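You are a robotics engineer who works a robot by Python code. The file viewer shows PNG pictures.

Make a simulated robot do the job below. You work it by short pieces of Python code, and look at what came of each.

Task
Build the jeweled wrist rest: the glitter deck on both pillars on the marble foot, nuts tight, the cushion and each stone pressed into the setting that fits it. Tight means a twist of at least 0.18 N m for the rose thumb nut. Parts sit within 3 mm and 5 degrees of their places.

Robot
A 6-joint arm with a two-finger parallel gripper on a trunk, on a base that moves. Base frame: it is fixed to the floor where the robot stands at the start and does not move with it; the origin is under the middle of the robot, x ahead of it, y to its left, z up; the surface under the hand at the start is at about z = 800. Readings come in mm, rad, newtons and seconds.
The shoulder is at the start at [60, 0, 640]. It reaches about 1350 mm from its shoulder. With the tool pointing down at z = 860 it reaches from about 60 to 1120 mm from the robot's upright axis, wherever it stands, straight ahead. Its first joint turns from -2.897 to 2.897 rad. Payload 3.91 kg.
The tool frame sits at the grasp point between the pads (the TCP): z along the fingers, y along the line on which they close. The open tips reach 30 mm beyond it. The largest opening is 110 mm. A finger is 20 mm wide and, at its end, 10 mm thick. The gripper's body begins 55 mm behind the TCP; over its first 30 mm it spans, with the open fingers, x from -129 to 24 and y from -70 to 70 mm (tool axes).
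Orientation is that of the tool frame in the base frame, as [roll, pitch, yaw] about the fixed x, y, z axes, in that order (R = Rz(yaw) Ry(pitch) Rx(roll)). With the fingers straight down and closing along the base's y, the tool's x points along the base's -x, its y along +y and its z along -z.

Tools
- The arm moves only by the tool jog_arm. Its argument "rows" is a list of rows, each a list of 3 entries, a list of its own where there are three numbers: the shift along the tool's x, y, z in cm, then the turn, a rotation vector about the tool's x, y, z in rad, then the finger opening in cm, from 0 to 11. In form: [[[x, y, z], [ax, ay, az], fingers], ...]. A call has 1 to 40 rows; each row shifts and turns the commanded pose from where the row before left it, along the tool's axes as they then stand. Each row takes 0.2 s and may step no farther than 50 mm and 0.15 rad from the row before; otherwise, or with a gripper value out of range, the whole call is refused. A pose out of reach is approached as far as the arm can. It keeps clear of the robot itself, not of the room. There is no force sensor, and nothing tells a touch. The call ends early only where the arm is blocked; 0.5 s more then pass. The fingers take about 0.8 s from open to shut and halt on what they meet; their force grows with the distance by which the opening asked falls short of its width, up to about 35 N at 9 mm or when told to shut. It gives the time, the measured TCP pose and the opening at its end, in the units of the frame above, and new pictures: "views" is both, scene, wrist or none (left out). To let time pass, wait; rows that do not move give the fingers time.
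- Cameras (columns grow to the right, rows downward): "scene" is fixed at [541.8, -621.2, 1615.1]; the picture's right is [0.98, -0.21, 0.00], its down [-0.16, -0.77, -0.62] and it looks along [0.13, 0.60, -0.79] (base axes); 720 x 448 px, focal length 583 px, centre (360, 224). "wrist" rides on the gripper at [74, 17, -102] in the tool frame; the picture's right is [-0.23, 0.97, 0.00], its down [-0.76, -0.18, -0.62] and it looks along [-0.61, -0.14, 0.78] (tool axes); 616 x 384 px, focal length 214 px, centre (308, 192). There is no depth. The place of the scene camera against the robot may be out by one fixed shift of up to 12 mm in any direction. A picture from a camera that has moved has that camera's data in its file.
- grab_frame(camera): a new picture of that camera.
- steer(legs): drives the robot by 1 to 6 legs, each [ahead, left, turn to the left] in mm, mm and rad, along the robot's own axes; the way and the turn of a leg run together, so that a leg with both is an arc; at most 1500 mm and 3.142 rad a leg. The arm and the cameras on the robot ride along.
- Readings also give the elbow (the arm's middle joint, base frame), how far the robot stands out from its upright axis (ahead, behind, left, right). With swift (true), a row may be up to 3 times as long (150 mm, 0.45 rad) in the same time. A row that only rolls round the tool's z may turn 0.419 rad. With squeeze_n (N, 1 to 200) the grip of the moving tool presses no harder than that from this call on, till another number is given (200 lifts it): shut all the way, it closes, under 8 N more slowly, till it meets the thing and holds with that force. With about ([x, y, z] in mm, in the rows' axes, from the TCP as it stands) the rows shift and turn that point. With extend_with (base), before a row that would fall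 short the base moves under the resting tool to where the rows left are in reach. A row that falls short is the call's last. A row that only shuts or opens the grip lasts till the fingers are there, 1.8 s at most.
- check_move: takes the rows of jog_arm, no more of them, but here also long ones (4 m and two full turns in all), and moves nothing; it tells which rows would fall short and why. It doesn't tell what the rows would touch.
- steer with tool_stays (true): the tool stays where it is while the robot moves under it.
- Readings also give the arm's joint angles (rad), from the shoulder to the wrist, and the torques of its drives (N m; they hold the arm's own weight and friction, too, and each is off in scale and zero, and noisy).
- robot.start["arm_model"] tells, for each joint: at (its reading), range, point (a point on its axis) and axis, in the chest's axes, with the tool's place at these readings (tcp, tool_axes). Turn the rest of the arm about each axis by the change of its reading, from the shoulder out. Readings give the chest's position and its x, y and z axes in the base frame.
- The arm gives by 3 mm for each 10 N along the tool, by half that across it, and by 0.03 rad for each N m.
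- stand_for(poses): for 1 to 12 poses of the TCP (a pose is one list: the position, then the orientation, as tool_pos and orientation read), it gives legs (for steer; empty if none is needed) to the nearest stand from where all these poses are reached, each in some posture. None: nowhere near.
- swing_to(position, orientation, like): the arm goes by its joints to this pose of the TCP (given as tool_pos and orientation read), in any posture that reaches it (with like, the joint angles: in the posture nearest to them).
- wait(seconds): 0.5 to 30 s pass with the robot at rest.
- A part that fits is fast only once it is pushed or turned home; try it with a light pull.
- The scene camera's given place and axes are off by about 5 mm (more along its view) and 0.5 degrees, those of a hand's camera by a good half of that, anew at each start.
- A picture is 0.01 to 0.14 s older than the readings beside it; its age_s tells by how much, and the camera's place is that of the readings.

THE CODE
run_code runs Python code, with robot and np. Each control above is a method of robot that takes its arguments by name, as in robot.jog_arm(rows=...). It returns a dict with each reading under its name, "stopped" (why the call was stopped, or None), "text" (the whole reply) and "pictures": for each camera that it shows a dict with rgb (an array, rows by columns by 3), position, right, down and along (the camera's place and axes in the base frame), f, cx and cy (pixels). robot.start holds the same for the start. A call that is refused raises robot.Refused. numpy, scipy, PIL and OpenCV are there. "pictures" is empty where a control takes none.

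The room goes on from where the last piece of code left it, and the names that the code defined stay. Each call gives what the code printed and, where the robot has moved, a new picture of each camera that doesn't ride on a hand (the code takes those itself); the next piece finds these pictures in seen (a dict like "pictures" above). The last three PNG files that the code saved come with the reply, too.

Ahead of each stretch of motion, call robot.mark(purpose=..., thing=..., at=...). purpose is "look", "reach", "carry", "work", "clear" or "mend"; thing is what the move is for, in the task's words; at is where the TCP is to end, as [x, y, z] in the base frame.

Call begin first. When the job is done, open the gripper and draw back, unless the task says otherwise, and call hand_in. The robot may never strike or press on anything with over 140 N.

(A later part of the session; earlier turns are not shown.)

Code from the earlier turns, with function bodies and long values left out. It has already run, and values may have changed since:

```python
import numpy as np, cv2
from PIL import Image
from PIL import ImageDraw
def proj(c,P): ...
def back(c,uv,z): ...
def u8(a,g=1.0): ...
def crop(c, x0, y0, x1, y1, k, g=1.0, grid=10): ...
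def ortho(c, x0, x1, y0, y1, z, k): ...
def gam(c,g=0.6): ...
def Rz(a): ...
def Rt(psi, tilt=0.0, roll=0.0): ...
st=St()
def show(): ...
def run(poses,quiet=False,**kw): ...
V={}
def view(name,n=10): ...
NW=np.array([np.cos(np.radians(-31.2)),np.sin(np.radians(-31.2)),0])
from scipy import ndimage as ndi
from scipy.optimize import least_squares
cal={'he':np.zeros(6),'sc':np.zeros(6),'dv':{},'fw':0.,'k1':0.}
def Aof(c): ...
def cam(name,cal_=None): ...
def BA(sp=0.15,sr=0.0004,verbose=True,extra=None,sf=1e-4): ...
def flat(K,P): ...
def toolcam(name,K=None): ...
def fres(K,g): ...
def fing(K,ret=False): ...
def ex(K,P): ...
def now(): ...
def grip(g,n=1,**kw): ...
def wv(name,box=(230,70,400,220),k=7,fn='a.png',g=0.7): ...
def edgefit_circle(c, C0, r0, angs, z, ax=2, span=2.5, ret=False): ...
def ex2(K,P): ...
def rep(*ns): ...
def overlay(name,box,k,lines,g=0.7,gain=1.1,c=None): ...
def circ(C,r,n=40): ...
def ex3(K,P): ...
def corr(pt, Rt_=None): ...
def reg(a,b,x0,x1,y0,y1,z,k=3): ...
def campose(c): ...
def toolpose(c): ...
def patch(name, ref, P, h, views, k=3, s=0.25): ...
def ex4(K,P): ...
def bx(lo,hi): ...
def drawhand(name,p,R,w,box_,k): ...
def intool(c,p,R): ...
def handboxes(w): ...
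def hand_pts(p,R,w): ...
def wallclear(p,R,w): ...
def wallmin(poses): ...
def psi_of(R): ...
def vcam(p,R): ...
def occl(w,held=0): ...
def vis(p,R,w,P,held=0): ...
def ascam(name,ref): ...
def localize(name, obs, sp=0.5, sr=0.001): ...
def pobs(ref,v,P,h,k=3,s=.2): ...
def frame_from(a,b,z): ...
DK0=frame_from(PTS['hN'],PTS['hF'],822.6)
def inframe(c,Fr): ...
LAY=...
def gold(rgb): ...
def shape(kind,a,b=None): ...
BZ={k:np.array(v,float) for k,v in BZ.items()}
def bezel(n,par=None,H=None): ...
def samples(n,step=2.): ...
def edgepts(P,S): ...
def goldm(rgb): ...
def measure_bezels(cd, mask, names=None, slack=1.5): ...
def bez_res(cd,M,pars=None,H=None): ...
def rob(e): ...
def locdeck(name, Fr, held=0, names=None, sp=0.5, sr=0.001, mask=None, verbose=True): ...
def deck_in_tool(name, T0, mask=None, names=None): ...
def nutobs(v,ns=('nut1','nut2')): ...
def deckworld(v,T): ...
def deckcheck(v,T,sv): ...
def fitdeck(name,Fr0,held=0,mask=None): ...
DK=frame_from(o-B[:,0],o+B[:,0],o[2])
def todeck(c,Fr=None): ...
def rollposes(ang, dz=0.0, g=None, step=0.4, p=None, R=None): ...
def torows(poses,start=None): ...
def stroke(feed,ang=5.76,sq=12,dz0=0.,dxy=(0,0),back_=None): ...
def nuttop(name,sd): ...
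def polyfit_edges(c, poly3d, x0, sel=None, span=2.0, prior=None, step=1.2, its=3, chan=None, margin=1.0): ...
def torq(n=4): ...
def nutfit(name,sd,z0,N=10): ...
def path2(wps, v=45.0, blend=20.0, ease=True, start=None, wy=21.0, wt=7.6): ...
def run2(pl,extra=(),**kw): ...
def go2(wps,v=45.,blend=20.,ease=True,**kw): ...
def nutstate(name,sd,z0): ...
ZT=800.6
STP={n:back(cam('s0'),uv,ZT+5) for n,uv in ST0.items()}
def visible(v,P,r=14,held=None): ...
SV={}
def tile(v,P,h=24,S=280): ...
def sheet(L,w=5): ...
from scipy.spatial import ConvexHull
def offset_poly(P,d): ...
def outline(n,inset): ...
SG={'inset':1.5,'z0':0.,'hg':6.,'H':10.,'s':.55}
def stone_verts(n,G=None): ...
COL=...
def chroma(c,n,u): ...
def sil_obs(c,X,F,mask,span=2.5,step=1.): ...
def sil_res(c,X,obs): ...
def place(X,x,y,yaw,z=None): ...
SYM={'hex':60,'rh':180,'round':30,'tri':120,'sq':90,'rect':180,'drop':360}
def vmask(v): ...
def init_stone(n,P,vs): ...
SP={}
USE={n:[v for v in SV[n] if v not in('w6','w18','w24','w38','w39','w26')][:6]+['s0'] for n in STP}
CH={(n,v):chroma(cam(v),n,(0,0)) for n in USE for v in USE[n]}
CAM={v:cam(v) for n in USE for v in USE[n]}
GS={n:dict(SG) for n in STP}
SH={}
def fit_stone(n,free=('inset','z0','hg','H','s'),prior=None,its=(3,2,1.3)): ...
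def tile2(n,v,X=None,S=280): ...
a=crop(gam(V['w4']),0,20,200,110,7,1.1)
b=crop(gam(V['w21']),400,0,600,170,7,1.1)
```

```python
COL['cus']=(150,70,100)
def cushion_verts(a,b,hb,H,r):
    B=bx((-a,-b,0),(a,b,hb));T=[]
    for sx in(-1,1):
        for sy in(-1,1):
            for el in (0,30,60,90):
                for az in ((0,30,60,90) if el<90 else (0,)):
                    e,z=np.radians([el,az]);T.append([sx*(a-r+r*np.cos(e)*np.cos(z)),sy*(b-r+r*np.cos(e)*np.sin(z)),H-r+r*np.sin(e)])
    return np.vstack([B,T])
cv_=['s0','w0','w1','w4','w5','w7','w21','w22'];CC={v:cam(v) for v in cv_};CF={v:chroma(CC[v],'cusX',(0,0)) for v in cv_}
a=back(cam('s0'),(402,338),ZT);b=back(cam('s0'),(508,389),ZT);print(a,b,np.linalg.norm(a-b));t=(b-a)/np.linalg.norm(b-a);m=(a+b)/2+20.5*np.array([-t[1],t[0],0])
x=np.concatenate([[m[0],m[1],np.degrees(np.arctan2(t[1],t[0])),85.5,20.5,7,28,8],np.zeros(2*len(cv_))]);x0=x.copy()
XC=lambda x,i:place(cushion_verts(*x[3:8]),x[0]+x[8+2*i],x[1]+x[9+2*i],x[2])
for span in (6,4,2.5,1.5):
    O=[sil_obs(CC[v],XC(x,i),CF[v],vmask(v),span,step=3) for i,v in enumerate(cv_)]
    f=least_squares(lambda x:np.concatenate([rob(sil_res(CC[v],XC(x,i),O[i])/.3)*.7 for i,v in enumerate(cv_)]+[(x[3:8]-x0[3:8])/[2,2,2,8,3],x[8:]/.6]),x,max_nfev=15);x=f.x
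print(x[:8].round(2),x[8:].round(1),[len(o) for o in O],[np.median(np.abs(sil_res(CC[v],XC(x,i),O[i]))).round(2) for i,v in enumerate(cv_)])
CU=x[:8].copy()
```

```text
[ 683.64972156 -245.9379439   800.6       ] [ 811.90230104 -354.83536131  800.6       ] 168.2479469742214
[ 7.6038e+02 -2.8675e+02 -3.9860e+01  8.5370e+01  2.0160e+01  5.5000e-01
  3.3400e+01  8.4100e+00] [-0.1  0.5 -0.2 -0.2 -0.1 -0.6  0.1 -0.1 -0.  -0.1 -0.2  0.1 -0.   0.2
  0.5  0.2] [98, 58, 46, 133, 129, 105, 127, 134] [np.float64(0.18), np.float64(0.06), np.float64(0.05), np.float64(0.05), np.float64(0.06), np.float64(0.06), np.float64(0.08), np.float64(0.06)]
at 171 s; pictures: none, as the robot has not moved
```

```python
ZT=800.2;SG={'inset':1.72,'z0':0.9,'hg':7.3,'H':12.,'s':.56}
DA=np.degrees(np.arctan2(DK[1][1,0],DK[1][0,0]));print(DA)
def R2(a): return Rz(a)[:2,:2]
def pdist(A,B):
    # separation of convex polygons (negative: overlap), by separating axes
    best=-1e9
    for P,Q in((A,B),(B,A)):
        E=np.roll(P,-1,0)-P;N=np.c_[E[:,1],-E[:,0]];N/=np.linalg.norm(N,axis=1)[:,None];N*=np.sign(((P-P.mean(0))*N).sum(1))[:,None]
        best=max(best,((Q@N.T).min(0)-(P*N).sum(1)).max())
    return best
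def rect2(x0,x1,y0,y1): return np.array([(x0,y0),(x1,y0),(x1,y1),(x0,y1)],float)
OUT={n:outline(n,1.72) for n in STP}
def normals(n):
    k=n[:-1]
    if k=='round':return list(np.arange(15,180,30.))
    if k=='hex':return [30.,90,150]
    if k in('sq','rect'):return [0.,90]
    if k=='tri':return [90.,30,150]
    if k=='rh':a=np.degrees(np.arctan2(BZ[n][0],BZ[n][1]));return [a,180-a]
    if k=='drop':return [0.,35.4,144.6]
def gripgeo(n,phi):
    # closing direction phi in the stone frame: centre of the grip and width
    d=np.array([np.cos(np.radians(phi)),np.sin(np.radians(phi))]);e=np.array([-d[1],d[0]]);s=OUT[n]@d
    lat=0.
    if n[:4]=='drop':
        hi=OUT[n][s>s.max()-.5]@e;lo=OUT[n][s<s.min()+.5]@e;lat=(max(hi.min(),lo.min())+min(hi.max(),lo.max()))/2*.5
    return d*(s.max()+s.min())/2+e*lat,s.max()-s.min()
def fingers2(c,ang,w,th=11.7,hw=10.): return [rect2(w/2,w/2+th,-hw,hw)@R2(ang).T+c,rect2(-w/2-th,-w/2,-hw,hw)@R2(ang).T+c]
OPT={}
for n in STP:
    OPT[n]=[];x,y,yaw=SP[n];S=SYM[n[:-1]]
    for phi in normals(n):
        gc,w=gripgeo(n,phi)
        for flip in (0,180):
            psi=(yaw+phi+flip-90+180)%360-180;G=np.array([*(R2(yaw)@gc+[x,y]),ZT+34.4]);R=Rt(psi)
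            # shift along the closing line for wall room
            best=None
            for off in np.arange(0,41,1.):
                wo=w+10+2*off;Gp=G-off*np.sign(R[:,1]@NW)*R[:,1]
                if wo>108:break
                if min(wallclear(Gp,R,wo).values())>=5:best=(off,Gp,wo);break
            if best is None or (best[0]>0 and abs(R[:,1]@NW)<.9):continue
            off,Gp,wo=best
            H=hand_pts(Gp,R,wo);toD=lambda P:(P-DK[0])@DK[1]
            hull=lambda P:P[ConvexHull(P[:,:2]).vertices,:2]
            cl=min(pdist(hull(toD(H[k])),rect2(-86,86,-21,21)) for k in('box','body'))
            cl=min(cl,min(pdist(hull(toD(H[k])),rect2(-145,145,-71,71)) for k in('g1','g2')))
            if cl<8:continue
            fo={m:min(pdist(Fp,OUT[m]@R2(SP[m][2]).T+SP[m][:2]) for Fp in fingers2(Gp[:2],psi+90,wo)) for m in STP if m!=n}
            blk=[m for m in fo if fo[m]<3]
            for pp in (psi,psi-360,psi+360):
                az=np.degrees(np.arctan2(Gp[1],Gp[0]-60))
                if abs(pp-az)>162:continue
                for k in range(int(360/S)):
                    c=R2(k*S)@gc+LAY[n];ang=phi+k*S;Fs=fingers2(c,ang,w+3);Fu=fingers2(c,ang,w+3,15,11)
                    fr=min(pdist(Fp,rect2(-88.7,88.7,-23.6,23.6)) for Fp in Fs);cu=min(pdist(Fp,rect2(-85.4,85.4,-20.2,20.2)) for Fp in Fu)
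                    nu=min(pdist(Fp,circ((s*122,0,0),13,13)[:-1,:2]) for Fp in Fs for s in(-1,1))
                    nb={m:min(pdist(Fp,OUT[m]+LAY[m]) for Fp in Fs) for m in STP if m!=n and np.hypot(*(np.array(LAY[m])-LAY[n]))<40}
                    if min(fr,cu,nu)<0.7:continue
                    pl=(DA+k*S-(yaw-psi)+180)%360-180;Pw=DK[0]+DK[1]@[*c,0];az2=np.degrees(np.arctan2(Pw[1],Pw[0]-60))
                    for pq in (pl,pl-360,pl+360):
                        if abs(pq-az2)<=162:OPT[n].append(dict(phi=phi,w=w,gc=gc,psi=pp,off=off,G=Gp,wo=wo,blk=blk,k=k,c=c,pl=pq,P=Pw,fr=min(fr,cu,nu),nb=nb))
    print(n,len(OPT[n]),'picks',sorted({(round(o['psi']),o['off'],tuple(o['blk'])) for o in OPT[n]}))
    print('    place',sorted({(round((o['phi']+o['k']*S)%180),round(o['fr'],1),tuple((m,round(d,1)) for m,d in o['nb'].items())) for o in OPT[n]}))
```

```text
58.91229922289969
sqL 12 picks [(-177, np.float64(0.0), ()), (-87, np.float64(0.0), ()), (3, np.float64(0.0), ())]
    place [(0, np.float64(14.4), (('roundS', np.float64(3.1)), ('triS', np.float64(3.1)))), (90, np.float64(0.9), (('roundS', np.float64(19.0)), ('triS', np.float64(16.5))))]
triL 6 picks [(-125, np.float64(0.0), ()), (-65, np.float64(0.0), ()), (-5, np.float64(0.0), ()), (55, np.float64(0.0), ())]
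    place [(30, np.float64(5.6), (('sqS', np.float64(-0.3)), ('hexS', np.float64(3.9)))), (150, np.float64(5.6), (('sqS', np.float64(5.9)), ('hexS', np.float64(0.4))))]
rhS 6 picks [(-143, np.float64(0.0), ()), (-74, np.float64(0.0), ()), (37, np.float64(0.0), ()), (106, np.float64(0.0), ())]
    place [(34, np.float64(4.8), (('rectL', np.float64(5.8)), ('dropL', np.float64(4.9)))), (146, np.float64(4.8), (('rectL', np.float64(5.8)), ('dropL', np.float64(4.0))))]
sqS 12 picks [(-108, np.float64(0.0), ()), (-18, np.float64(0.0), ()), (72, np.float64(0.0), ())]
    place [(0, np.float64(14.4), (('triL', np.float64(3.0)), ('roundL', np.float64(3.4)))), (90, np.float64(3.7), (('triL', np.float64(13.7)), ('roundL', np.float64(15.9))))]
hexL 15 picks [(-129, np.float64(0.0), ()), (-69, np.float64(0.0), ()), (-9, np.float64(0.0), ()), (51, np.float64(0.0), ()), (111, np.float64(0.0), ())]
    place [(30, np.float64(3.6), (('rectS', np.float64(4.2)), ('triS', np.float64(4.9)))), (150, np.float64(3.6), (('rectS', np.float64(4.2)), ('triS', np.float64(1.4))))]
hexS 10 picks [(-126, np.float64(22.0), ()), (54, np.float64(32.0), ())]
    place [(30, np.float64(4.9), (('triL', np.float64(2.4)), ('rectL', np.float64(4.3)))), (90, np.float64(2.8), (('triL', np.float64(13.7)), ('rectL', np.float64(18.0)))), (150, np.float64(4.9), (('triL', np.float64(4.6)), ('rectL', np.float64(4.3))))]
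dropS 2 picks [(-103, np.float64(34.0), ()), (77, np.float64(34.0), ())]
    place [(145, np.float64(8.3), (('rhL', np.float64(5.0)),))]
rectS 4 picks [(-120, np.float64(25.0), ()), (60, np.float64(26.0), ())]
    place [(0, np.float64(14.4), (('hexL', np.float64(4.2)), ('rhL', np.float64(6.4))))]
rhL 2 picks [(-122, np.float64(23.0), ()), (58, np.float64(25.0), ())]
    place [(34, np.float64(3.8), (('dropS', np.float64(5.3)), ('rectS', np.float64(6.5))))]
roundL 33 picks [(-138, np.float64(6.0), ()), (-108, np.float64(6.0), ()), (72, np.float64(6.0), ())]
    place [(15, np.float64(8.3), (('sqS', np.float64(2.0)),)), (45, np.float64(6.2), (('sqS', np.float64(4.8)),)), (75, np.float64(3.9), (('sqS', np.float64(15.6)),)), (105, np.float64(12.7), (('sqS', np.float64(15.6)),)), (135, np.float64(11.0), (('sqS', np.float64(4.8)),)), (165, np.float64(18.6), (('sqS', np.float64(2.0)),))]
roundS 88 picks [(-47, np.float64(0.0), ()), (-17, np.float64(0.0), ()), (13, np.float64(0.0), ()), (43, np.float64(0.0), ()), (73, np.float64(0.0), ()), (103, np.float64(0.0), ()), (133, np.float64(0.0), ()), (163, np.float64(0.0), ())]
    place [(15, np.float64(9.0), (('sqL', np.float64(1.6)),)), (45, np.float64(8.5), (('sqL', np.float64(2.9)),)), (75, np.float64(6.2), (('sqL', np.float64(12.2)),)), (105, np.float64(15.0), (('sqL', np.float64(12.2)),)), (135, np.float64(13.1), (('sqL', np.float64(2.9)),)), (165, np.float64(18.6), (('sqL', np.float64(1.6)),))]
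rectL 4 picks [(-113, np.float64(0.0), ()), (67, np.float64(0.0), ())]
    place [(0, np.float64(14.4), (('rhS', np.float64(6.5)), ('hexS', np.float64(5.1))))]
triS 7 picks [(-146, np.float64(0.0), ()), (34, np.float64(13.0), ()), (94, np.float64(0.0), ())]
    place [(30, np.float64(3.7), (('sqL', np.float64(4.6)), ('hexL', np.float64(-0.6)))), (90, np.float64(5.7), (('sqL', np.float64(15.7)), ('hexL', np.float64(14.9)))), (150, np.float64(3.7), (('sqL', np.float64(-0.2)), ('hexL', np.float64(2.1))))]
dropL 2 picks [(-128, np.float64(29.0), ()), (52, np.float64(39.0), ())]
    place [(145, np.float64(8.3), (('rhS', np.float64(4.9)),))]
at 171 s; pictures: none, as the robot has not moved
```

```python
def leg(p,a,q,b): return max(np.linalg.norm((np.array(p)-q)[:2])/220,abs(a-b)/55)+.004*abs(a-b)
def plan(start,todo,placed,beam=3000,first=None):
    B=[(c,p,a,frozenset(placed),()) for c,p,a in start];O={n:[o for o in OPT[n] if o['fr']>=2.7 and not(n=='triS' and o['off']>0)] for n in todo}
    for n in todo:
        for o in O[n]:o['own']=leg(o['G'],o['psi'],o['P'],o['pl'])+.04*o['off']+(.5 if o['fr']<3.5 else 0)
    for step in range(len(todo)):
        N={}
        for c,p,a,S,h in B:
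            for n in todo:
                if n in S or (step==0 and first and n not in first):continue
                for i,o in enumerate(O[n]):
                    m=min([d for k,d in o['nb'].items() if k in S]+[99])
                    if m<2.8:continue
                    cc=c+leg(p,a,o['G'],o['psi'])+o['own']+(.5 if m<3.6 else 0);key=(S|{n},n,round(o['pl']))
                    if key not in N or cc<N[key][0]:N[key]=(cc,o['P'],o['pl'],S|{n},h+((n,o),))
        lb={n:min(o['own'] for o in O[n])+np.linalg.norm((O[n][0]['G']-DK[0])[:2])/220 for n in todo}
        B=sorted(N.values(),key=lambda s:s[0]+sum(lb[n] for n in todo if n not in s[3]))[:beam]
    return B[0]
res={}
for a in (DA,DA-180):
    b=plan([(abs(a+39.9)/55,DK[0],a)],list(STP),[],beam=400,first=('hexL','sqL','sqS'));res[round(a)]=b;print('cushion at',round(a),'cost',round(b[0],1))
    S=set()
    for n,o in b[4]:
        print('  ',n,'pick %.0f off %.0f place %.0f'%(o['psi'],o['off'],o['pl']),'close',round((o['phi']+o['k']*SYM[n[:-1]])%180),'w %.1f'%o['w'],'clear %.1f'%min([o['fr']]+[d for k,d in o['nb'].items() if k in S]));S.add(n)
```

```text
cushion at 59 cost 48.5
   sqS pick 72 off 0 place 59 close 90 w 15.1 clear 3.7
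   dropL pick 52 off 39 place -66 close 145 w 20.0 clear 8.3
   rhS pick -74 off 0 place 3 close 34 w 13.7 clear 4.8
   sqL pick 3 off 0 place -31 close 0 w 20.5 clear 14.4
   hexL pick -9 off 0 place -1 close 30 w 22.2 clear 3.6
   dropS pick 77 off 34 place 114 close 145 w 14.4 clear 8.3
   triS pick 94 off 0 place 59 close 90 w 16.4 clear 5.7
   rhL pick 58 off 25 place 3 close 34 w 17.4 clear 3.8
   roundL pick 72 off 6 place 74 close 105 w 23.0 clear 12.7
   roundS pick 73 off 0 place 74 close 105 w 18.3 clear 12.2
   rectS pick 60 off 26 place -31 close 0 w 11.6 clear 4.2
   rectL pick -113 off 0 place -31 close 0 w 15.9 clear 6.5
   triL pick -5 off 0 place -61 close 150 w 21.3 clear 5.6
   hexS pick -126 off 22 place -61 close 150 w 16.9 clear 4.3
cushion at -121 cost 48.4
   sqS pick -108 off 0 place -121 close 90 w 15.1 clear 3.7
   rectL pick -113 off 0 place -31 close 0 w 15.9 clear 14.4
   sqL pick 3 off 0 place -31 close 0 w 20.5 clear 14.4
   hexL pick -9 off 0 place -1 close 30 w 22.2 clear 3.6
   dropS pick 77 off 34 place 114 close 145 w 14.4 clear 8.3
   triS pick 94 off 0 place 59 close 90 w 16.4 clear 5.7
   roundL pick 72 off 6 place 74 close 105 w 23.0 clear 12.7
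   roundS pick 73 off 0 place 74 close 105 w 18.3 clear 12.2
   rhL pick 58 off 25 place 3 close 34 w 17.4 clear 3.8
   dropL pick 52 off 39 place -66 close 145 w 20.0 clear 8.3
   rhS pick -74 off 0 place 3 close 34 w 13.7 clear 4.8
   triL pick -5 off 0 place -61 close 150 w 21.3 clear 5.6
   hexS pick -126 off 22 place -61 close 150 w 16.9 clear 4.3
   rectS pick -120 off 25 place -31 close 0 w 11.6 clear 4.2
at 171 s; pictures: none, as the robot has not moved
```

```python
st.psi=psi_of(st.cR);st.tilt=0.
def anchor(c): st.cp=c['p'].copy()
st.cp=np.array([763.6,103.9,899.6])
robot.mark(purpose='clear',thing='rose thumb nut',at=[763.6,104,935])
grip(33,quiet=True,squeeze_n=200)
robot.mark(purpose='reach',thing='cushion',at=[float(CU[0]),float(CU[1]),841.5])
pl=path2([(st.cp+[0,0,36],None,0,36),((CU[0],CU[1]+35,925),CU[2],0,58),((CU[0],CU[1],878),CU[2],0,58)],blend=20,wy=7.8)
print(wallmin(pl[0]),[np.round([*p[0],psi_of(p[1])]).tolist() for p in pl[0]])
run2(pl);c=view('w48');Image.fromarray(u8(c['rgb'],1.2)).resize((616*2,384*2),Image.BICUBIC).save('b.png')
def cus_fit(c,x0,mask,z=None,F=None,free_z=False):
    F=chroma(c,'cusX',(0,0));X0=cushion_verts(*CU[3:8]);x=np.array([*x0,0.]);z=ZT if z is None else z
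    XX=lambda x:place(X0,x[0],x[1],x[2],z+x[3])
    for span in (4,2,1.3):
        O=sil_obs(c,XX(x),F,mask,span,step=2);f=least_squares(lambda y:np.concatenate([rob(sil_res(c,XX(y),O)/.25)*.6,(y-[*x0,0])/[2,2,2,.5]]),x);x=f.x
    print('cushion',x.round(2),'n',len(O),'med',np.median(np.abs(sil_res(c,XX(x),O))).round(2),'sd',np.sqrt(np.diag(np.linalg.inv(f.jac.T@f.jac))).round(2));return x
c=cam('w48');x=cus_fit(c,CU[:3],occl(st.w));print(c['p'],psi_of(c['R']))
```

```text
41 [[764.0, 104.0, 921.0, -55.0], [763.0, 76.0, 935.0, -54.0], [763.0, 33.0, 933.0, -52.0], [763.0, -10.0, 932.0, -50.0], [762.0, -53.0, 931.0, -49.0], [762.0, -95.0, 930.0, -47.0], [761.0, -138.0, 928.0, -45.0], [761.0, -181.0, 927.0, -43.0], [761.0, -224.0, 926.0, -41.0], [760.0, -260.0, 913.0, -40.0], [760.0, -278.0, 890.0, -40.0], [760.0, -287.0, 878.0, -40.0]]
t=174.3 p [ 761.  -286.7  879.7] psi -39.91 z-axis [-5.0e-04  2.5e-03 -1.0e+00] w 57.8 cmd-p [-0.62 -0.05 -1.7 ] dR [-0.14 -0.03  0.05] q [0.39 0.29 0.   1.56 0.   1.29 0.31] tau [ -0.9 -44.4  -0.3 -19.4  -0.4  -0.1   0.2] stop None
cushion [ 7.6066e+02 -2.8655e+02 -3.9860e+01  3.6000e-01] n 221 med 0.04 sd [0.05 0.04 0.03 0.15]
[ 760.76100454 -286.50191988  880.20244264] -39.90422145778504
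at 174 s; pictures: scene, b.png
```

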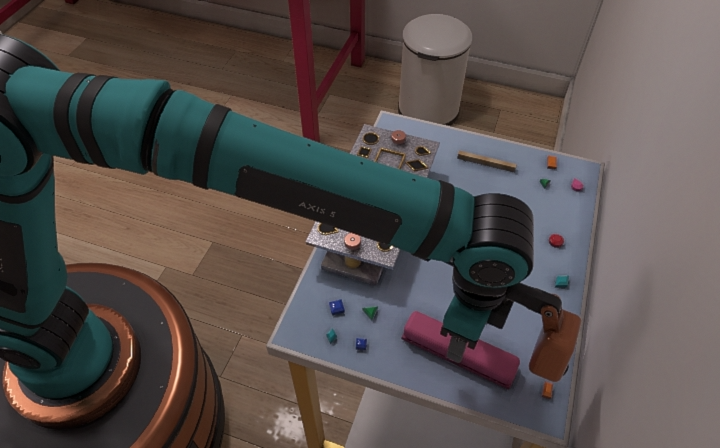

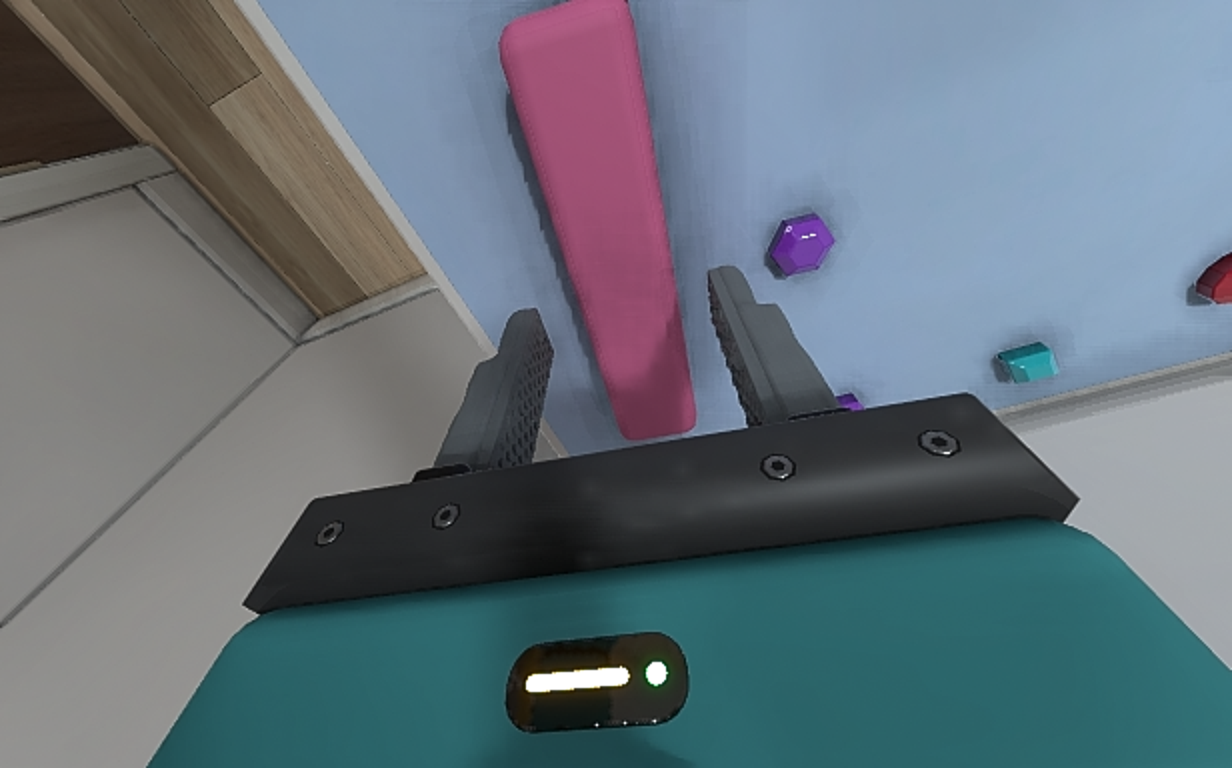

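```python
ON=set(STP);PLACED=set()
for n in STP: GS[n].update(z0=SG['z0'],hg=SG['hg'],H=SG['H'],s=SG['s'],inset=float(np.clip(GS[n]['inset'],1.4,1.9)))
def sverts(n): return stone_verts(n,GS[n])
def loctable(name,skip=(),mask=None,verbose=True,extra=None):
    m=occl(V[name]['w'],V[name]['w']<30) if mask is None else mask;c=cam(name);L=[]
    for n in ON:
        if n in skip:continue
        X=place(sverts(n),*SP[n])
        if ((X-c['position'])@c['along']).min()<40:continue
        u=proj(c,X.mean(0))
        if 0<u[0]<616 and 0<u[1]<384 and not m[int(u[1]),int(u[0])]:L.append((n,X,chroma(c,n,u)))
    if not L: return c
    x=np.concatenate([cal['dv'].get(name,np.zeros(6)),np.zeros(2*len(L))])
    def cc(x):
        K=dict(cal);K['dv']={name:x[:6]};return cam(name,K)
    XX=lambda x,i:L[i][1]+[x[6+2*i],x[7+2*i],0]
    for span in (3,1.5):
        O=[sil_obs(cc(x),XX(x,i),F,m,span) for i,(n,X,F) in enumerate(L)]
        def res(y):
            c=cc(y);return np.concatenate([y[:3]/.55,y[3:6]/.0011,y[6:]/.35]+[rob(sil_res(c,XX(y,i),O[i])/.25)*.25 for i in range(len(L))])
        f=least_squares(res,x,x_scale=np.r_[1,1,1,.002,.002,.002,np.ones(2*len(L))]);x=f.x
    cal['dv'][name]=x[:6];c=cam(name)
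    if verbose:print(name,'table',[(l[0],len(o)) for l,o in zip(L,O)],'dv',x[:3].round(2),(x[3:6]*1e3).round(1),'p',c['p'].round(2),'psi %.2f'%psi_of(c['R']))
    return c
c=loctable('w48');x=cus_fit(c,CU[:3],occl(57.8));anchor(c)
pl=path2([((x[0],x[1],841.7),None,0,52)],v=20)
run2(pl,[(pl[0][-1][0],pl[0][-1][1],0)]);c=view('w49');Image.fromarray(u8(c['rgb'],1.2)).resize((616*2,384*2),Image.BICUBIC).save('b.png')
c=loctable('w49');x2=cus_fit(c,x[:3],occl(st.w))
for y in (x,x2):print(c['R'].T@(np.array([y[0],y[1],ZT])-c['p']),y[2]-psi_of(c['R']))
```

```text
w48 table [('rhL', 61), ('hexL', 73)] dv [-0.31 -0.13 -0.16] [-0.1  0.  -0. ] p [ 760.46 -286.63  880.04] psi -39.91
cushion [ 7.6036e+02 -2.8668e+02 -3.9870e+01  2.2000e-01] n 221 med 0.04 sd [0.05 0.04 0.03 0.15]
t=176.4 p [ 758.6 -287.6  840.2] psi -39.91 z-axis [-0.0013  0.0031 -1.    ] w 38.9 cmd-p [1.76 0.92 1.5 ] dR [-0.18 -0.07  0.05] q [0.39 0.3  0.   1.61 0.   1.22 0.3 ] tau [ -0.2 -43.9  -0.1 -19.2  -0.5  -0.    0.1] stop None
w49 table [('rhL', 78), ('hexL', 101)] dv [ 0.43 -0.27  0.27] [ 0.1 -0.4 -0.2] p [ 758.88 -287.84  841.45] psi -39.90
cushion [ 7.5935e+02 -2.8833e+02 -3.9850e+01  2.6000e-01] n 174 med 0.05 sd [0.05 0.04 0.04 0.1 ]
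[-0.48889996  1.77976322 41.25016932] 0.03786285918316423
[-0.77218909 -0.12818012 41.24663515] 0.055987035658503714
at 176 s; pictures: scene, b.png
```

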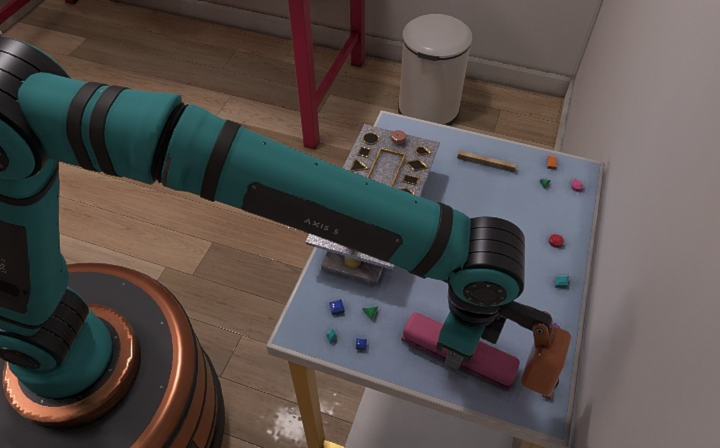

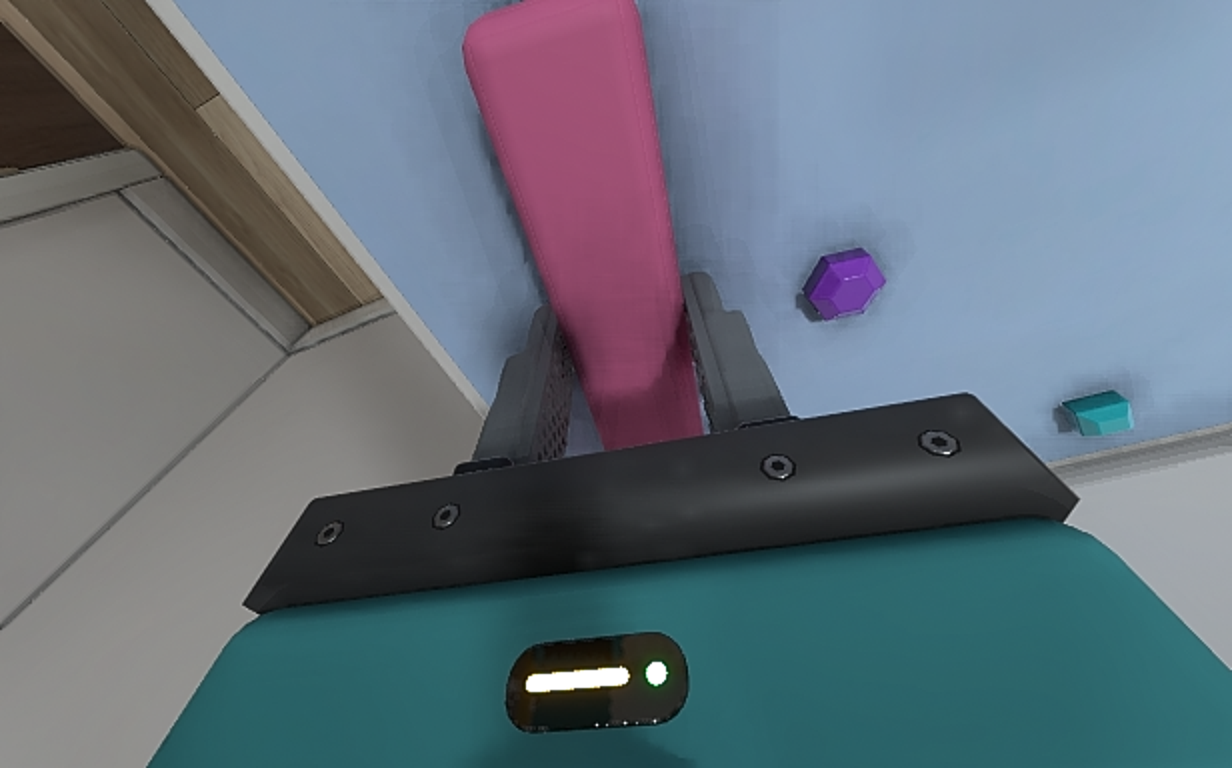

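```python
c=cam('w49');HELD={'name':'cushion','o':np.array([-0.65,-0.13,41.25]),'B':c['R'].T@Rz(x2[2]),'X':cushion_verts(*CU[3:8])}
def addhull(m,c,X,d=0):
    z=(X-c['position'])@c['along']
    if z.max()<15:return
    X=X[z>10] if (z>10).sum()>2 else X
    cv2.fillConvexPoly(m,cv2.convexHull(np.clip(np.round(proj(c,X)-.5),-3000,3000).astype(np.int32)),1)
def deckmask(name,held=True):
    c=cam(name);m=occl(V[name]['w']);cd=inframe(c,DK)
    if held and HELD: addhull(m,toolcam(name),HELD['o']+HELD['X']@HELD['B'].T)
    for n in PLACED:
        addhull(m,cd,cushion_verts(*CU[3:8]) if n=='cushion' else sverts(n)+[*LAY[n],0])
    for s in(-1,1):addhull(m,cd,np.vstack([circ((s*122,0,z),13,13) for z in(0,14)]))
    return m
def heldpose(c):
    p,R=todeck(c);o=p+R@HELD['o'];B=R@HELD['B'];return o,np.degrees(np.arctan2(B[1,0],B[0,0])),B[:,2]
anchor(c)
tg=DK[0]-Rt(DA)@HELD['o']+[0,0,10.5]
robot.mark(purpose='carry',thing='cushion',at=[float(tg[0]),float(tg[1]),float(tg[2]-10.5)])
pl=path2([(st.cp+[-2,6,62],CU[2]+5,0,0),((735,-150,938),15,0,0),((tg[0],tg[1],936),DA-0.05,0,0),(tg,DA-0.05,0,0)],blend=16,wy=7.8,v=40)
ps=list(pl[0]);ps=ps[:-1]+[((ps[-2][0]+2*ps[-1][0])/3,ps[-1][1],0),ps[-1]]
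print(wallmin(ps),[np.round([*p[0],psi_of(p[1])]).tolist() for p in ps])
run2((ps,pl[1]));c=view('w50');Image.fromarray(u8(c['rgb'],1.2)).resize((616*2,384*2),Image.BICUBIC).save('b.png')
m=deckmask('w50');fitdeck('w50',DK,mask=m);c=locdeck('w50',DK,mask=m);print(heldpose(c))
```

```text
43 [[758.0, -286.0, 861.0, -38.0], [757.0, -281.0, 897.0, -35.0], [754.0, -264.0, 908.0, -28.0], [751.0, -244.0, 913.0, -21.0], [747.0, -224.0, 919.0, -13.0], [744.0, -204.0, 924.0, -6.0], [741.0, -184.0, 929.0, 2.0], [737.0, -164.0, 934.0, 10.0], [733.0, -143.0, 938.0, 17.0], [728.0, -117.0, 938.0, 25.0], [722.0, -91.0, 937.0, 32.0], [716.0, -65.0, 937.0, 40.0], [710.0, -39.0, 937.0, 47.0], [704.0, -13.0, 936.0, 55.0], [702.0, -1.0, 928.0, 59.0], [701.0, -1.0, 919.0, 59.0], [701.0, -0.0, 915.0, 59.0]]
t=180.4 p [7.040e+02 5.000e-01 9.154e+02] psi 58.76 z-axis [-0.0031  0.0019 -1.    ] w 38.9 cmd-p [-2.59 -0.83 -0.37] dR [-0.11 -0.18  0.1 ] q [ 0.    0.09  0.    1.75  0.    1.3  -1.03] tau [ -1.4 -33.7  -1.4 -20.8  -0.2  -0.1   0.2] stop None
w50 n 156 med 0.17 o [ 1.4   1.8  51.51] rot [0.38 0.13 0.04]
deck [7.0084e+02 4.3000e-01 8.6466e+02] ang 58.73 normal [-0.0032  0.002   1.    ]
w50 n 156 med 0.17 dv [ 0.98 -0.24 -1.37] [ 0.1 -0.2  1.9] tool in deck [ 1.28 -1.91 51.51]
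(array([ 2.03427076, -1.93503411, 10.26046249]), np.float64(0.025730027370366854), array([-0.00484192, -0.00114726,  0.99998762]))
at 180 s; pictures: scene, b.png
```

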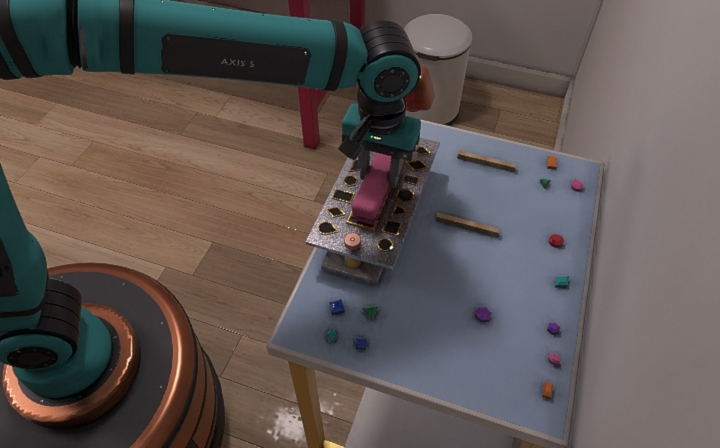

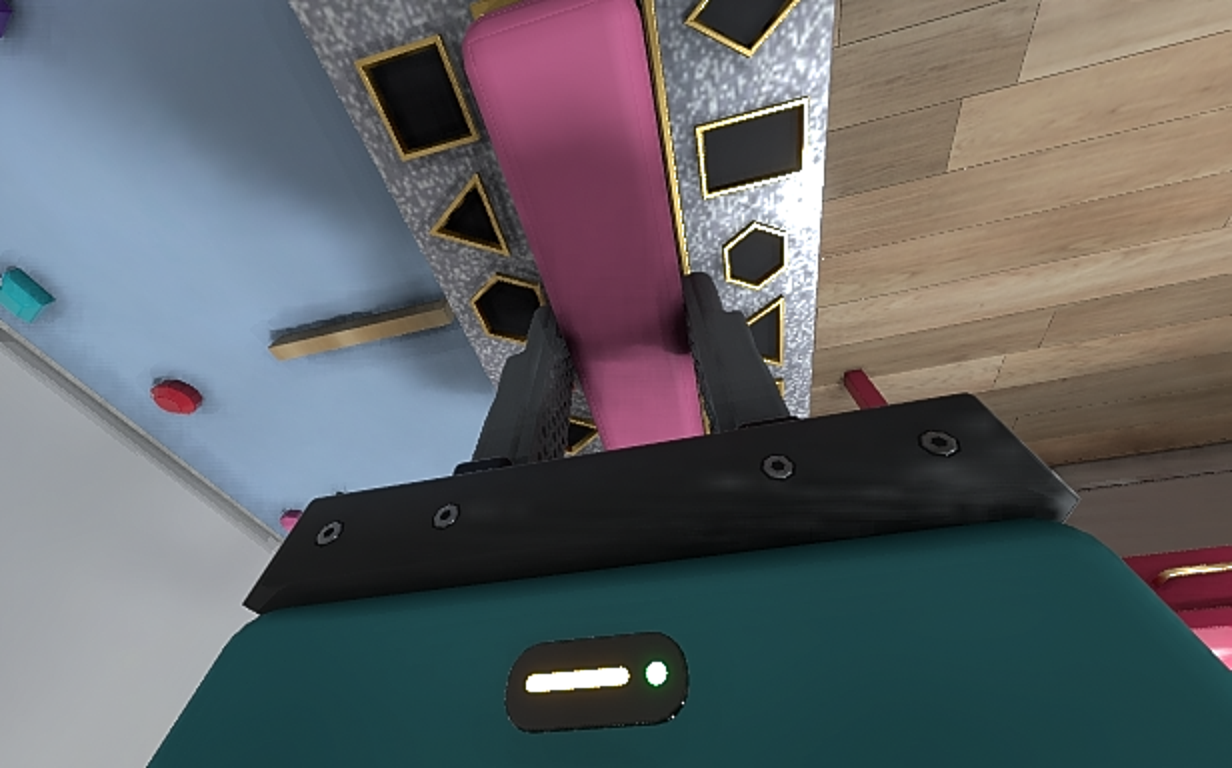

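```python
def nudge(d,dpsi=0.,n=2,**kw):
    # d in deck axes; a short even move
    p=st.cp+DK[1]@np.array(d,float);ps=[(st.cp+(p-st.cp)*(i+1)/n,Rt(st.psi+dpsi*(i+1)/n),st.g) for i in range(n)]
    r=run(ps,**kw);st.psi+=dpsi;return r
o,a,_=heldpose(c);nudge([-o[0],-o[1],-1.8],-a)
view('w51');c=locdeck('w51',DK,mask=deckmask('w51'));print(heldpose(c));tau0=st.tau.copy()
dv=np.array([cal['dv'][v] for v in cal['dv'] if v[1:].isdigit() and int(v[1:])>=23 and v not in('w36','w37','w48','w49')]);print(dv.mean(0),dv.std(0))
```

```text
t=181.2 p [ 7.012e+02 -5.000e-01  9.118e+02] psi 58.76 z-axis [-0.0031  0.0019 -1.    ] w 38.9 cmd-p [-2.5  -0.57  1.43] dR [-0.11 -0.18  0.07] q [ 0.    0.09  0.    1.76  0.    1.29 -1.03] tau [ -1.3 -34.2  -1.1 -21.2  -0.3   0.    0.1] stop None
w51 n 159 med 0.16 dv [ 0.52 -0.51  0.17] [-0.  -0.2  2.2] tool in deck [-1.54 -0.92 48.69]
(array([-0.79337988, -0.92026609,  7.43923812]), np.float64(0.03365789019512025), array([-0.00464549, -0.00173012,  0.99998771]))
[ 5.80388429e-01 -1.52303230e-01 -4.77366304e-01  4.05340347e-04
  3.40830873e-04  1.50617499e-03] [0.41044899 0.45738841 0.45701077 0.00056954 0.00061738 0.00131926]
at 181 s; pictures: scene
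```

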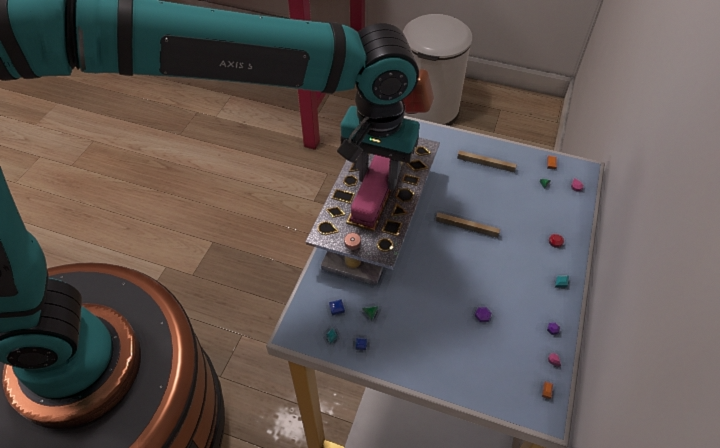

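```python
ang=DA-np.degrees(0.0015);DK=(DK[0]-[.58,-.15,-.48],Rz(ang));DA=ang
for v in ('w50','w51'):cal['dv'][v]=np.zeros(6)
c=locdeck('w51',DK,mask=deckmask('w51'));o,a,_=heldpose(c);print(o,a)
p1=st.cp+DK[1]@[-o[0],-o[1],0];R=st.cR
run([(p1,R,0),(p1,R,0),(p1+[0,0,-1.5],R,0),(p1+[0,0,-3],R,0)])
view('w52');c=locdeck('w52',DK,mask=deckmask('w52'));print(heldpose(c),st.tau-tau0)
```

```text
w51 n 159 med 0.16 dv [-0.06 -0.36  0.63] [0.  0.  1.1] tool in deck [-1.53 -0.93 48.67]
[-0.79183556 -0.91419651  7.4249662 ] 0.05715643828984384
t=182.4 p [700.3   0.  908.8] psi 58.76 z-axis [-0.0031  0.0019 -1.    ] w 38.9 cmd-p [-1.97  0.08  1.43] dR [-0.11 -0.18  0.07] q [ 0.    0.09  0.    1.77  0.    1.28 -1.03] tau [ -1.9 -32.7  -1.4 -19.6  -0.2   0.1   0.2] stop None
w52 n 160 med 0.15 dv [0.05 0.5  0.29] [0.4 0.  1.4] tool in deck [-0.74  0.69 45.99]
(array([-0.02711796,  0.71884755,  4.74009353]), np.float64(0.07307739815569805), array([-0.00377108, -0.00235046,  0.99999013])) [-0.59  1.52 -0.3   1.62  0.06  0.08  0.15]
at 182 s; pictures: scene
```

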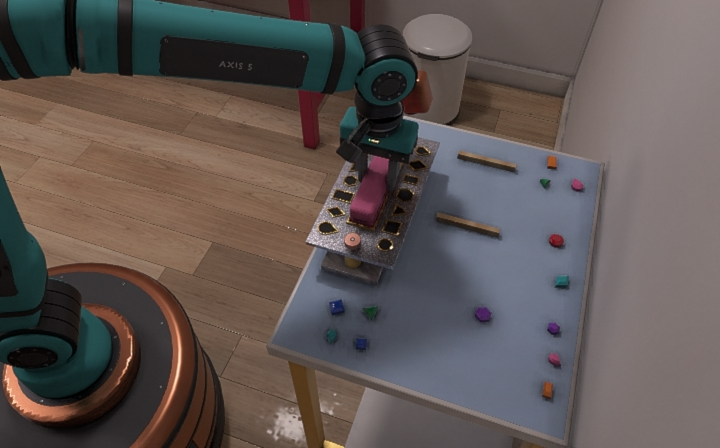

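```python
robot.mark(purpose='work',thing='cushion',at=[701,0,905])
nudge([0,-0.5,-10.7],n=5)
view('w53');c=locdeck('w53',DK,mask=deckmask('w53'));print(heldpose(c),st.tau-tau0)
Image.fromarray(u8(c['rgb'],1.2)).resize((616*2,384*2),Image.BICUBIC).save('b.png')
cd=inframe(c,DK);print(cus_fit(cd,(0,0,0),occl(st.w),z=0.3))
```

```text
t=183.5 p [7.006e+02 1.000e-01 9.040e+02] psi 58.65 z-axis [-0.0021 -0.0023 -1.    ] w 38.9 cmd-p [-1.84 -0.28 -4.47] dR [ 0.13 -0.12  0.19] q [-0.    0.09  0.    1.77 -0.    1.28 -1.02] tau [ -1.9 -24.   -1.7 -12.    0.    0.2   0. ] stop None
w53 n 159 med 0.14 dv [-0.33 -0.51  0.86] [-0.2  0.4  1.4] tool in deck [-0.47  0.15 41.73]
(array([0.08838234, 0.044656  , 0.478911  ]), np.float64(0.0739145589037562), array([-2.02684073e-05,  1.02286409e-03,  9.99999477e-01])) [-0.59 10.19 -0.66  9.26  0.33  0.24 -0.03]
cushion [0.24 0.07 0.05 0.73] n 172 med 0.06 sd [0.06 0.04 0.04 0.1 ]
[0.23742866 0.07009252 0.046104   0.72577834]
at 184 s; pictures: scene, b.png
```

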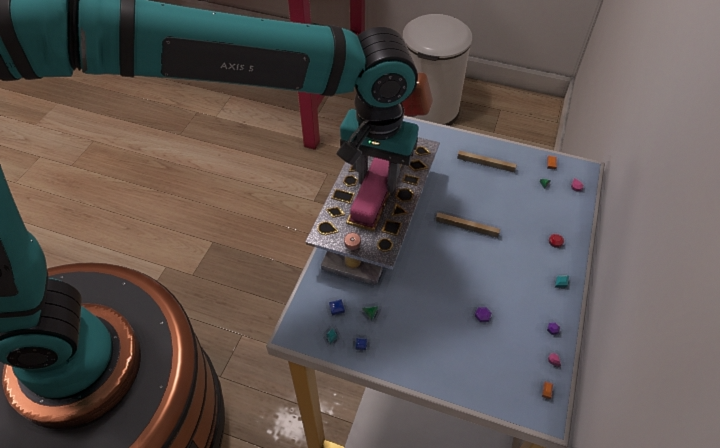

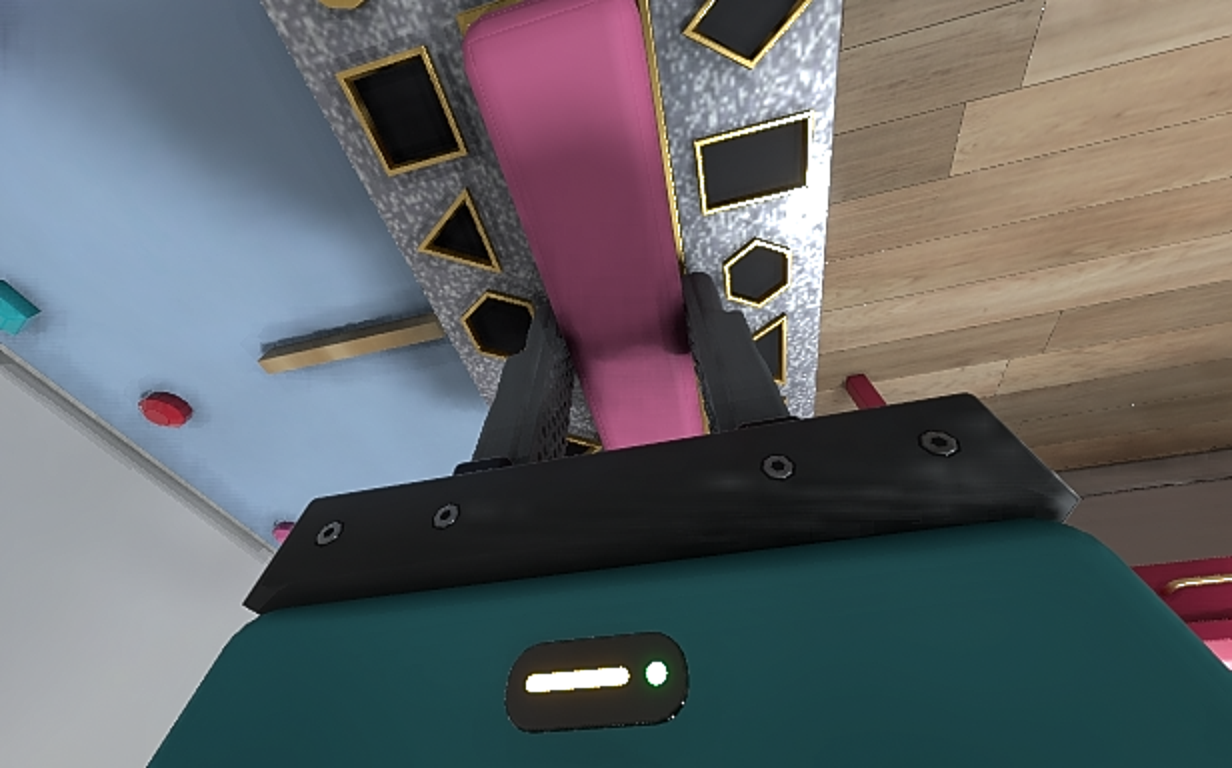

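```python
nudge([0,0,-4],n=2)
view('w54');c=locdeck('w54',DK,mask=deckmask('w54'));print(heldpose(c),st.tau-tau0)
nudge([0,0,6.4+4+1.8],n=3)
view('w55');c=locdeck('w55',DK,mask=deckmask('w55'));print(heldpose(c),st.tau-tau0)
print(cus_fit(inframe(c,DK),(0,0,0),occl(st.w),z=0.3))
```

```text
t=184.2 p [7.006e+02 1.000e-01 9.040e+02] psi 58.65 z-axis [-0.0021 -0.0023 -1.    ] w 38.9 cmd-p [-1.84 -0.28 -8.47] dR [ 0.13 -0.12  0.19] q [-0.    0.09  0.    1.77 -0.    1.28 -1.02] tau [ -1.5 -16.2  -1.   -7.3  -0.2   0.3   0.1] stop None
w54 n 159 med 0.14 dv [-0.33 -0.52  0.85] [-0.2  0.4  1.5] tool in deck [-0.47  0.15 41.72]
(array([0.09158235, 0.04241141, 0.47051825]), np.float64(0.07647874099415784), array([-7.16185016e-05,  1.05291081e-03,  9.99999443e-01])) [-0.21 17.96  0.11 13.92  0.05  0.28  0.04]
t=185.1 p [7.007e+02 1.000e-01 9.040e+02] psi 58.65 z-axis [-0.0038 -0.0012 -1.    ] w 38.9 cmd-p [-1.94 -0.28  3.73] dR [ 0.07 -0.22  0.19] q [-0.    0.09  0.    1.77 -0.    1.28 -1.02] tau [ -1.4 -36.6  -0.5 -23.2  -0.   -0.2   0.2] stop None
w55 n 158 med 0.14 dv [-0.32 -0.55  0.9 ] [-0.3  0.3  1.4] tool in deck [-0.46  0.08 41.76]
(array([0.08967831, 0.02205444, 0.50398281]), np.float64(0.07580356822647662), array([ 1.72723174e-04, -2.64233076e-04,  9.99999950e-01])) [-0.16 -2.35  0.59 -1.94  0.25 -0.2   0.08]
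cushion [0.23 0.03 0.06 0.75] n 172 med 0.06 sd [0.06 0.04 0.04 0.1 ]
[0.23377863 0.03066165 0.05548617 0.74783138]
at 185 s; pictures: scene
```

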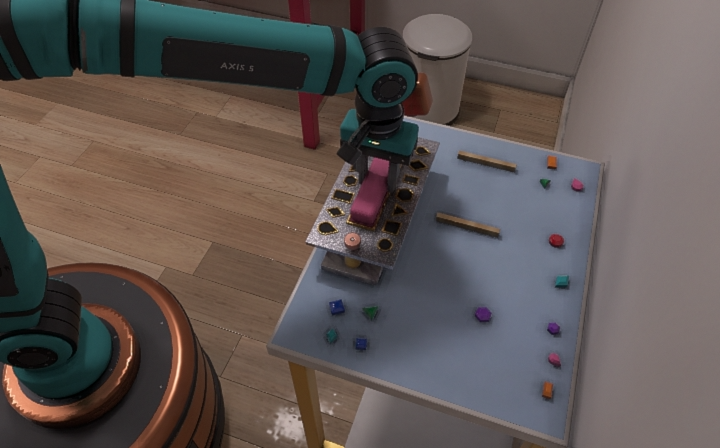

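```python
PLACED=set();HELD_C=HELD;KG=4
def hp(I,M):
    M=M.astype(np.float32);L=np.log(np.clip(I,5,None));G=lambda A,s:cv2.GaussianBlur(A,(0,0),s)
    D=(L-G(L*M,2.2*KG)/np.maximum(G(M,2.2*KG),1e-3))*M;D=G(D,.25*KG)
    return (D/np.sqrt(G(D*D,4*KG)/np.maximum(G(M,4*KG),1e-3)+2e-4)*M).astype(np.float32)
GX0,GX1,GY0,GY1=-142,142,-70,70
def glit(cd,mask,z):
    m=mask.copy()
    for n in BZ:
        P=offset_poly(bezel(n)[:,:2],2.2)
        if n=='frame':addhull(m,cd,np.vstack([np.c_[P,np.full(len(P),h)] for h in(0,7.5)]))
        else:addhull(m,cd,np.vstack([np.c_[P,np.full(len(P),h)] for h in(0,4.2)]))
    for s in(-1,1):addhull(m,cd,np.vstack([circ((s*122,0,h),6,13) for h in(0,15)]))
    m=cv2.dilate(m,np.ones((3,3),np.uint8));m[:2]=1;m[-2:]=1;m[:,:2]=1;m[:,-2:]=1
    g=cd['rgb'].mean(2);I=ortho({**cd,'rgb':g},GX0,GX1,GY0,GY1,z,KG);M=ortho({**cd,'rgb':(1-m).astype(np.float32)*(g<248)},GX0,GX1,GY0,GY1,z,KG)>.9
    xs=GX0+(np.arange(I.shape[1])+.5)/KG;ys=GY1-(np.arange(I.shape[0])+.5)/KG;X,Y=np.meshgrid(xs,ys);D=np.stack([X,Y,0*X+z],-1)-cd['position'];dep=D@cd['along'];M&=dep>30
    res=213.7**2*np.abs(D[...,2])/np.maximum(dep,1)**3
    return hp(I,M),M,res
HELD=None;ref={}
for v in ['w23','w24','w26','w28','w33','w38','w39','w43','w46','w47']:
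    cal['dv'][v]=np.zeros(6);m=occl(V[v]['w'],1);c=locdeck(v,DK,mask=m,verbose=False);cd=inframe(c,DK)
    if int(v[1:])>=38:addhull(m,cd,np.vstack([circ((-122,0,h),14,13) for h in(0,15)]))
    ref[v]=(cd,m)
for v,Fr in [('w13',DK0),('w14',DK0),('w9',DK0),('w8',DK0),('w12',DK0)]:
    keep=cal['dv'][v].copy();m=occl(V[v]['w'],v in('w9','w12'));c=locdeck(v,Fr,mask=m,sp=1.5,sr=.002,verbose=False);ref[v]=(inframe(c,Fr),m);cal['dv'][v]=keep
for z in (-0.5,0,.5,1,1.5):
    Gs={v:glit(*ref[v],z) for v in ('w24','w26','w46','w13','w9','w12')};o=[]
    for a,b in [('w24','w26'),('w24','w46'),('w9','w12'),('w13','w26'),('w13','w9')]:
        M=Gs[a][1]&Gs[b][1];o.append(np.corrcoef(Gs[a][0][M],Gs[b][0][M])[0,1] if M.sum()>500 else 0)
    print(z,np.round(o,2))
```

```text
-0.5 [ 0.63  0.02 -0.16  0.63  0.28]
0 [0.75 0.5  0.49 0.76 0.74]
0.5 [0.61 0.51 0.72 0.76 0.68]
1 [ 0.32  0.05 -0.09  0.63  0.19]
1.5 [ 0.05 -0.08 -0.05  0.42 -0.09]
at 185 s; pictures: none, as the robot has not moved
```

```python
ZG=0.27;Gs={v:glit(*ref[v],ZG) for v in ref}
Wt={v:Gs[v][1]*np.clip(Gs[v][2],0,4)**2 for v in ref};GW=sum(Wt.values());GM=(sum(Gs[v][0]*Wt[v] for v in ref)/np.maximum(GW,1e-6)).astype(np.float32);GOK=GW>.3
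Image.fromarray(u8(128+60*GM)).save('a.png')
def glit_obs(cd,mask,rng=2.5,h=6):
    I,M,res=glit(cd,mask,ZG);M=M&GOK&(res>.45);I=I*M;out=[];r=int(rng*KG);H=h*KG;GMp=np.pad(GM,r)
    for y in range(H,I.shape[0]-H+1,int(1.5*H)):
        for x in range(H,I.shape[1]-H+1,int(1.5*H)):
            m=M[y-H:y+H,x-H:x+H]
            if m.mean()<.35:continue
            T=I[y-H:y+H,x-H:x+H];S=GMp[y-H:y+H+2*r,x-H:x+H+2*r];mf=m.astype(np.float32)
            C=cv2.matchTemplate(S,T,cv2.TM_CCORR)/np.sqrt(np.maximum(cv2.matchTemplate(S*S,mf,cv2.TM_CCORR),1e-3)*(T*T).sum())
            j,i=np.unravel_index(C.argmax(),C.shape)
            if C[j,i]<.5 or not(0<i<2*r and 0<j<2*r):continue
            dx=i-r+.5*(C[j,i-1]-C[j,i+1])/(C[j,i-1]-2*C[j,i]+C[j,i+1]);dy=j-r+.5*(C[j-1,i]-C[j+1,i])/(C[j-1,i]-2*C[j,i]+C[j+1,i])
            my,mx=ndi.center_of_mass(m);P=np.array([GX0+(x-H+mx+.5)/KG,GY1-(y-H+my+.5)/KG,ZG]);out.append((P+[dx/KG,-dy/KG,0],proj(cd,P)))
    return (np.array([o[0] for o in out]),np.array([o[1] for o in out])) if out else (np.zeros((0,3)),np.zeros((0,2)))
def locdeck2(name,held=True,bez=True,verbose=True):
    for it,(slack,rng) in enumerate(((2.2,3),(1.2,1.25))):
        m=deckmask(name,held);cd=inframe(cam(name),DK)
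        M=measure_bezels(cd,m,[n for n in BZ if n not in PLACED and not(n=='frame' and 'cushion' in PLACED)] or ['frame'],slack) if bez else {};P,U=glit_obs(cd,m,rng)
        def res(x):
            K=dict(cal);K['dv']={name:x};cd=inframe(cam(name,K),DK)
            return np.concatenate([x[:3]/.6,x[3:]/.0013,rob(bez_res(cd,M)/.2)*.45,rob((proj(cd,P)-U).ravel()/.18)*.8])
        s=least_squares(res,cal['dv'].get(name,np.zeros(6)),x_scale=[1,1,1,.002,.002,.002]);cal['dv'][name]=s.x
    c=cam(name);cd=inframe(c,DK);e=bez_res(cd,M);g=(proj(cd,P)-U).ravel();c['q']=(len(e),len(P))
    if verbose:print(name,'bez',len(e),np.median(np.abs(e)).round(2) if len(e) else '-','glit',len(P),np.median(np.abs(g)).round(2) if len(g) else '-','dv',s.x[:3].round(2),(s.x[3:]*1e3).round(1),'tool in deck',todeck(c)[0].round(2))
    return c
HELD=HELD_C
for v in ('w50','w52','w55'):
    cal['dv'][v]=np.zeros(6);locdeck2(v,bez=False);cal['dv'][v]=np.zeros(6);locdeck2(v)
b=plan([(0,DK[0],DA)],list(STP),[],beam=400,first=('hexL','sqL'))
```

```text
w50 bez 0 - glit 38 0.03 dv [ 0.49 -0.2  -0.76] [ 1.  -0.2  0.7] tool in deck [ 1.24 -2.04 51.64]
w50 bez 156 0.19 glit 38 0.03 dv [ 0.49 -0.19 -0.8 ] [1.1 0.1 0.8] tool in deck [ 1.24 -2.04 51.61]
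w52 bez 0 - glit 44 0.04 dv [0.15 0.38 0.34] [ 1.4 -0.5  0.6] tool in deck [-0.79  0.55 46.04]
w52 bez 161 0.19 glit 44 0.04 dv [0.13 0.38 0.34] [ 1.5 -0.4  0.8] tool in deck [-0.8   0.56 46.04]
w55 bez 0 - glit 44 0.03 dv [-0.23 -0.67  0.98] [0.5 0.  0.4] tool in deck [-0.51 -0.06 41.84]
w55 bez 158 0.19 glit 44 0.03 dv [-0.24 -0.66  0.98] [0.5 0.2 0.6] tool in deck [-0.51 -0.05 41.83]
at 185 s; pictures: a.png
```

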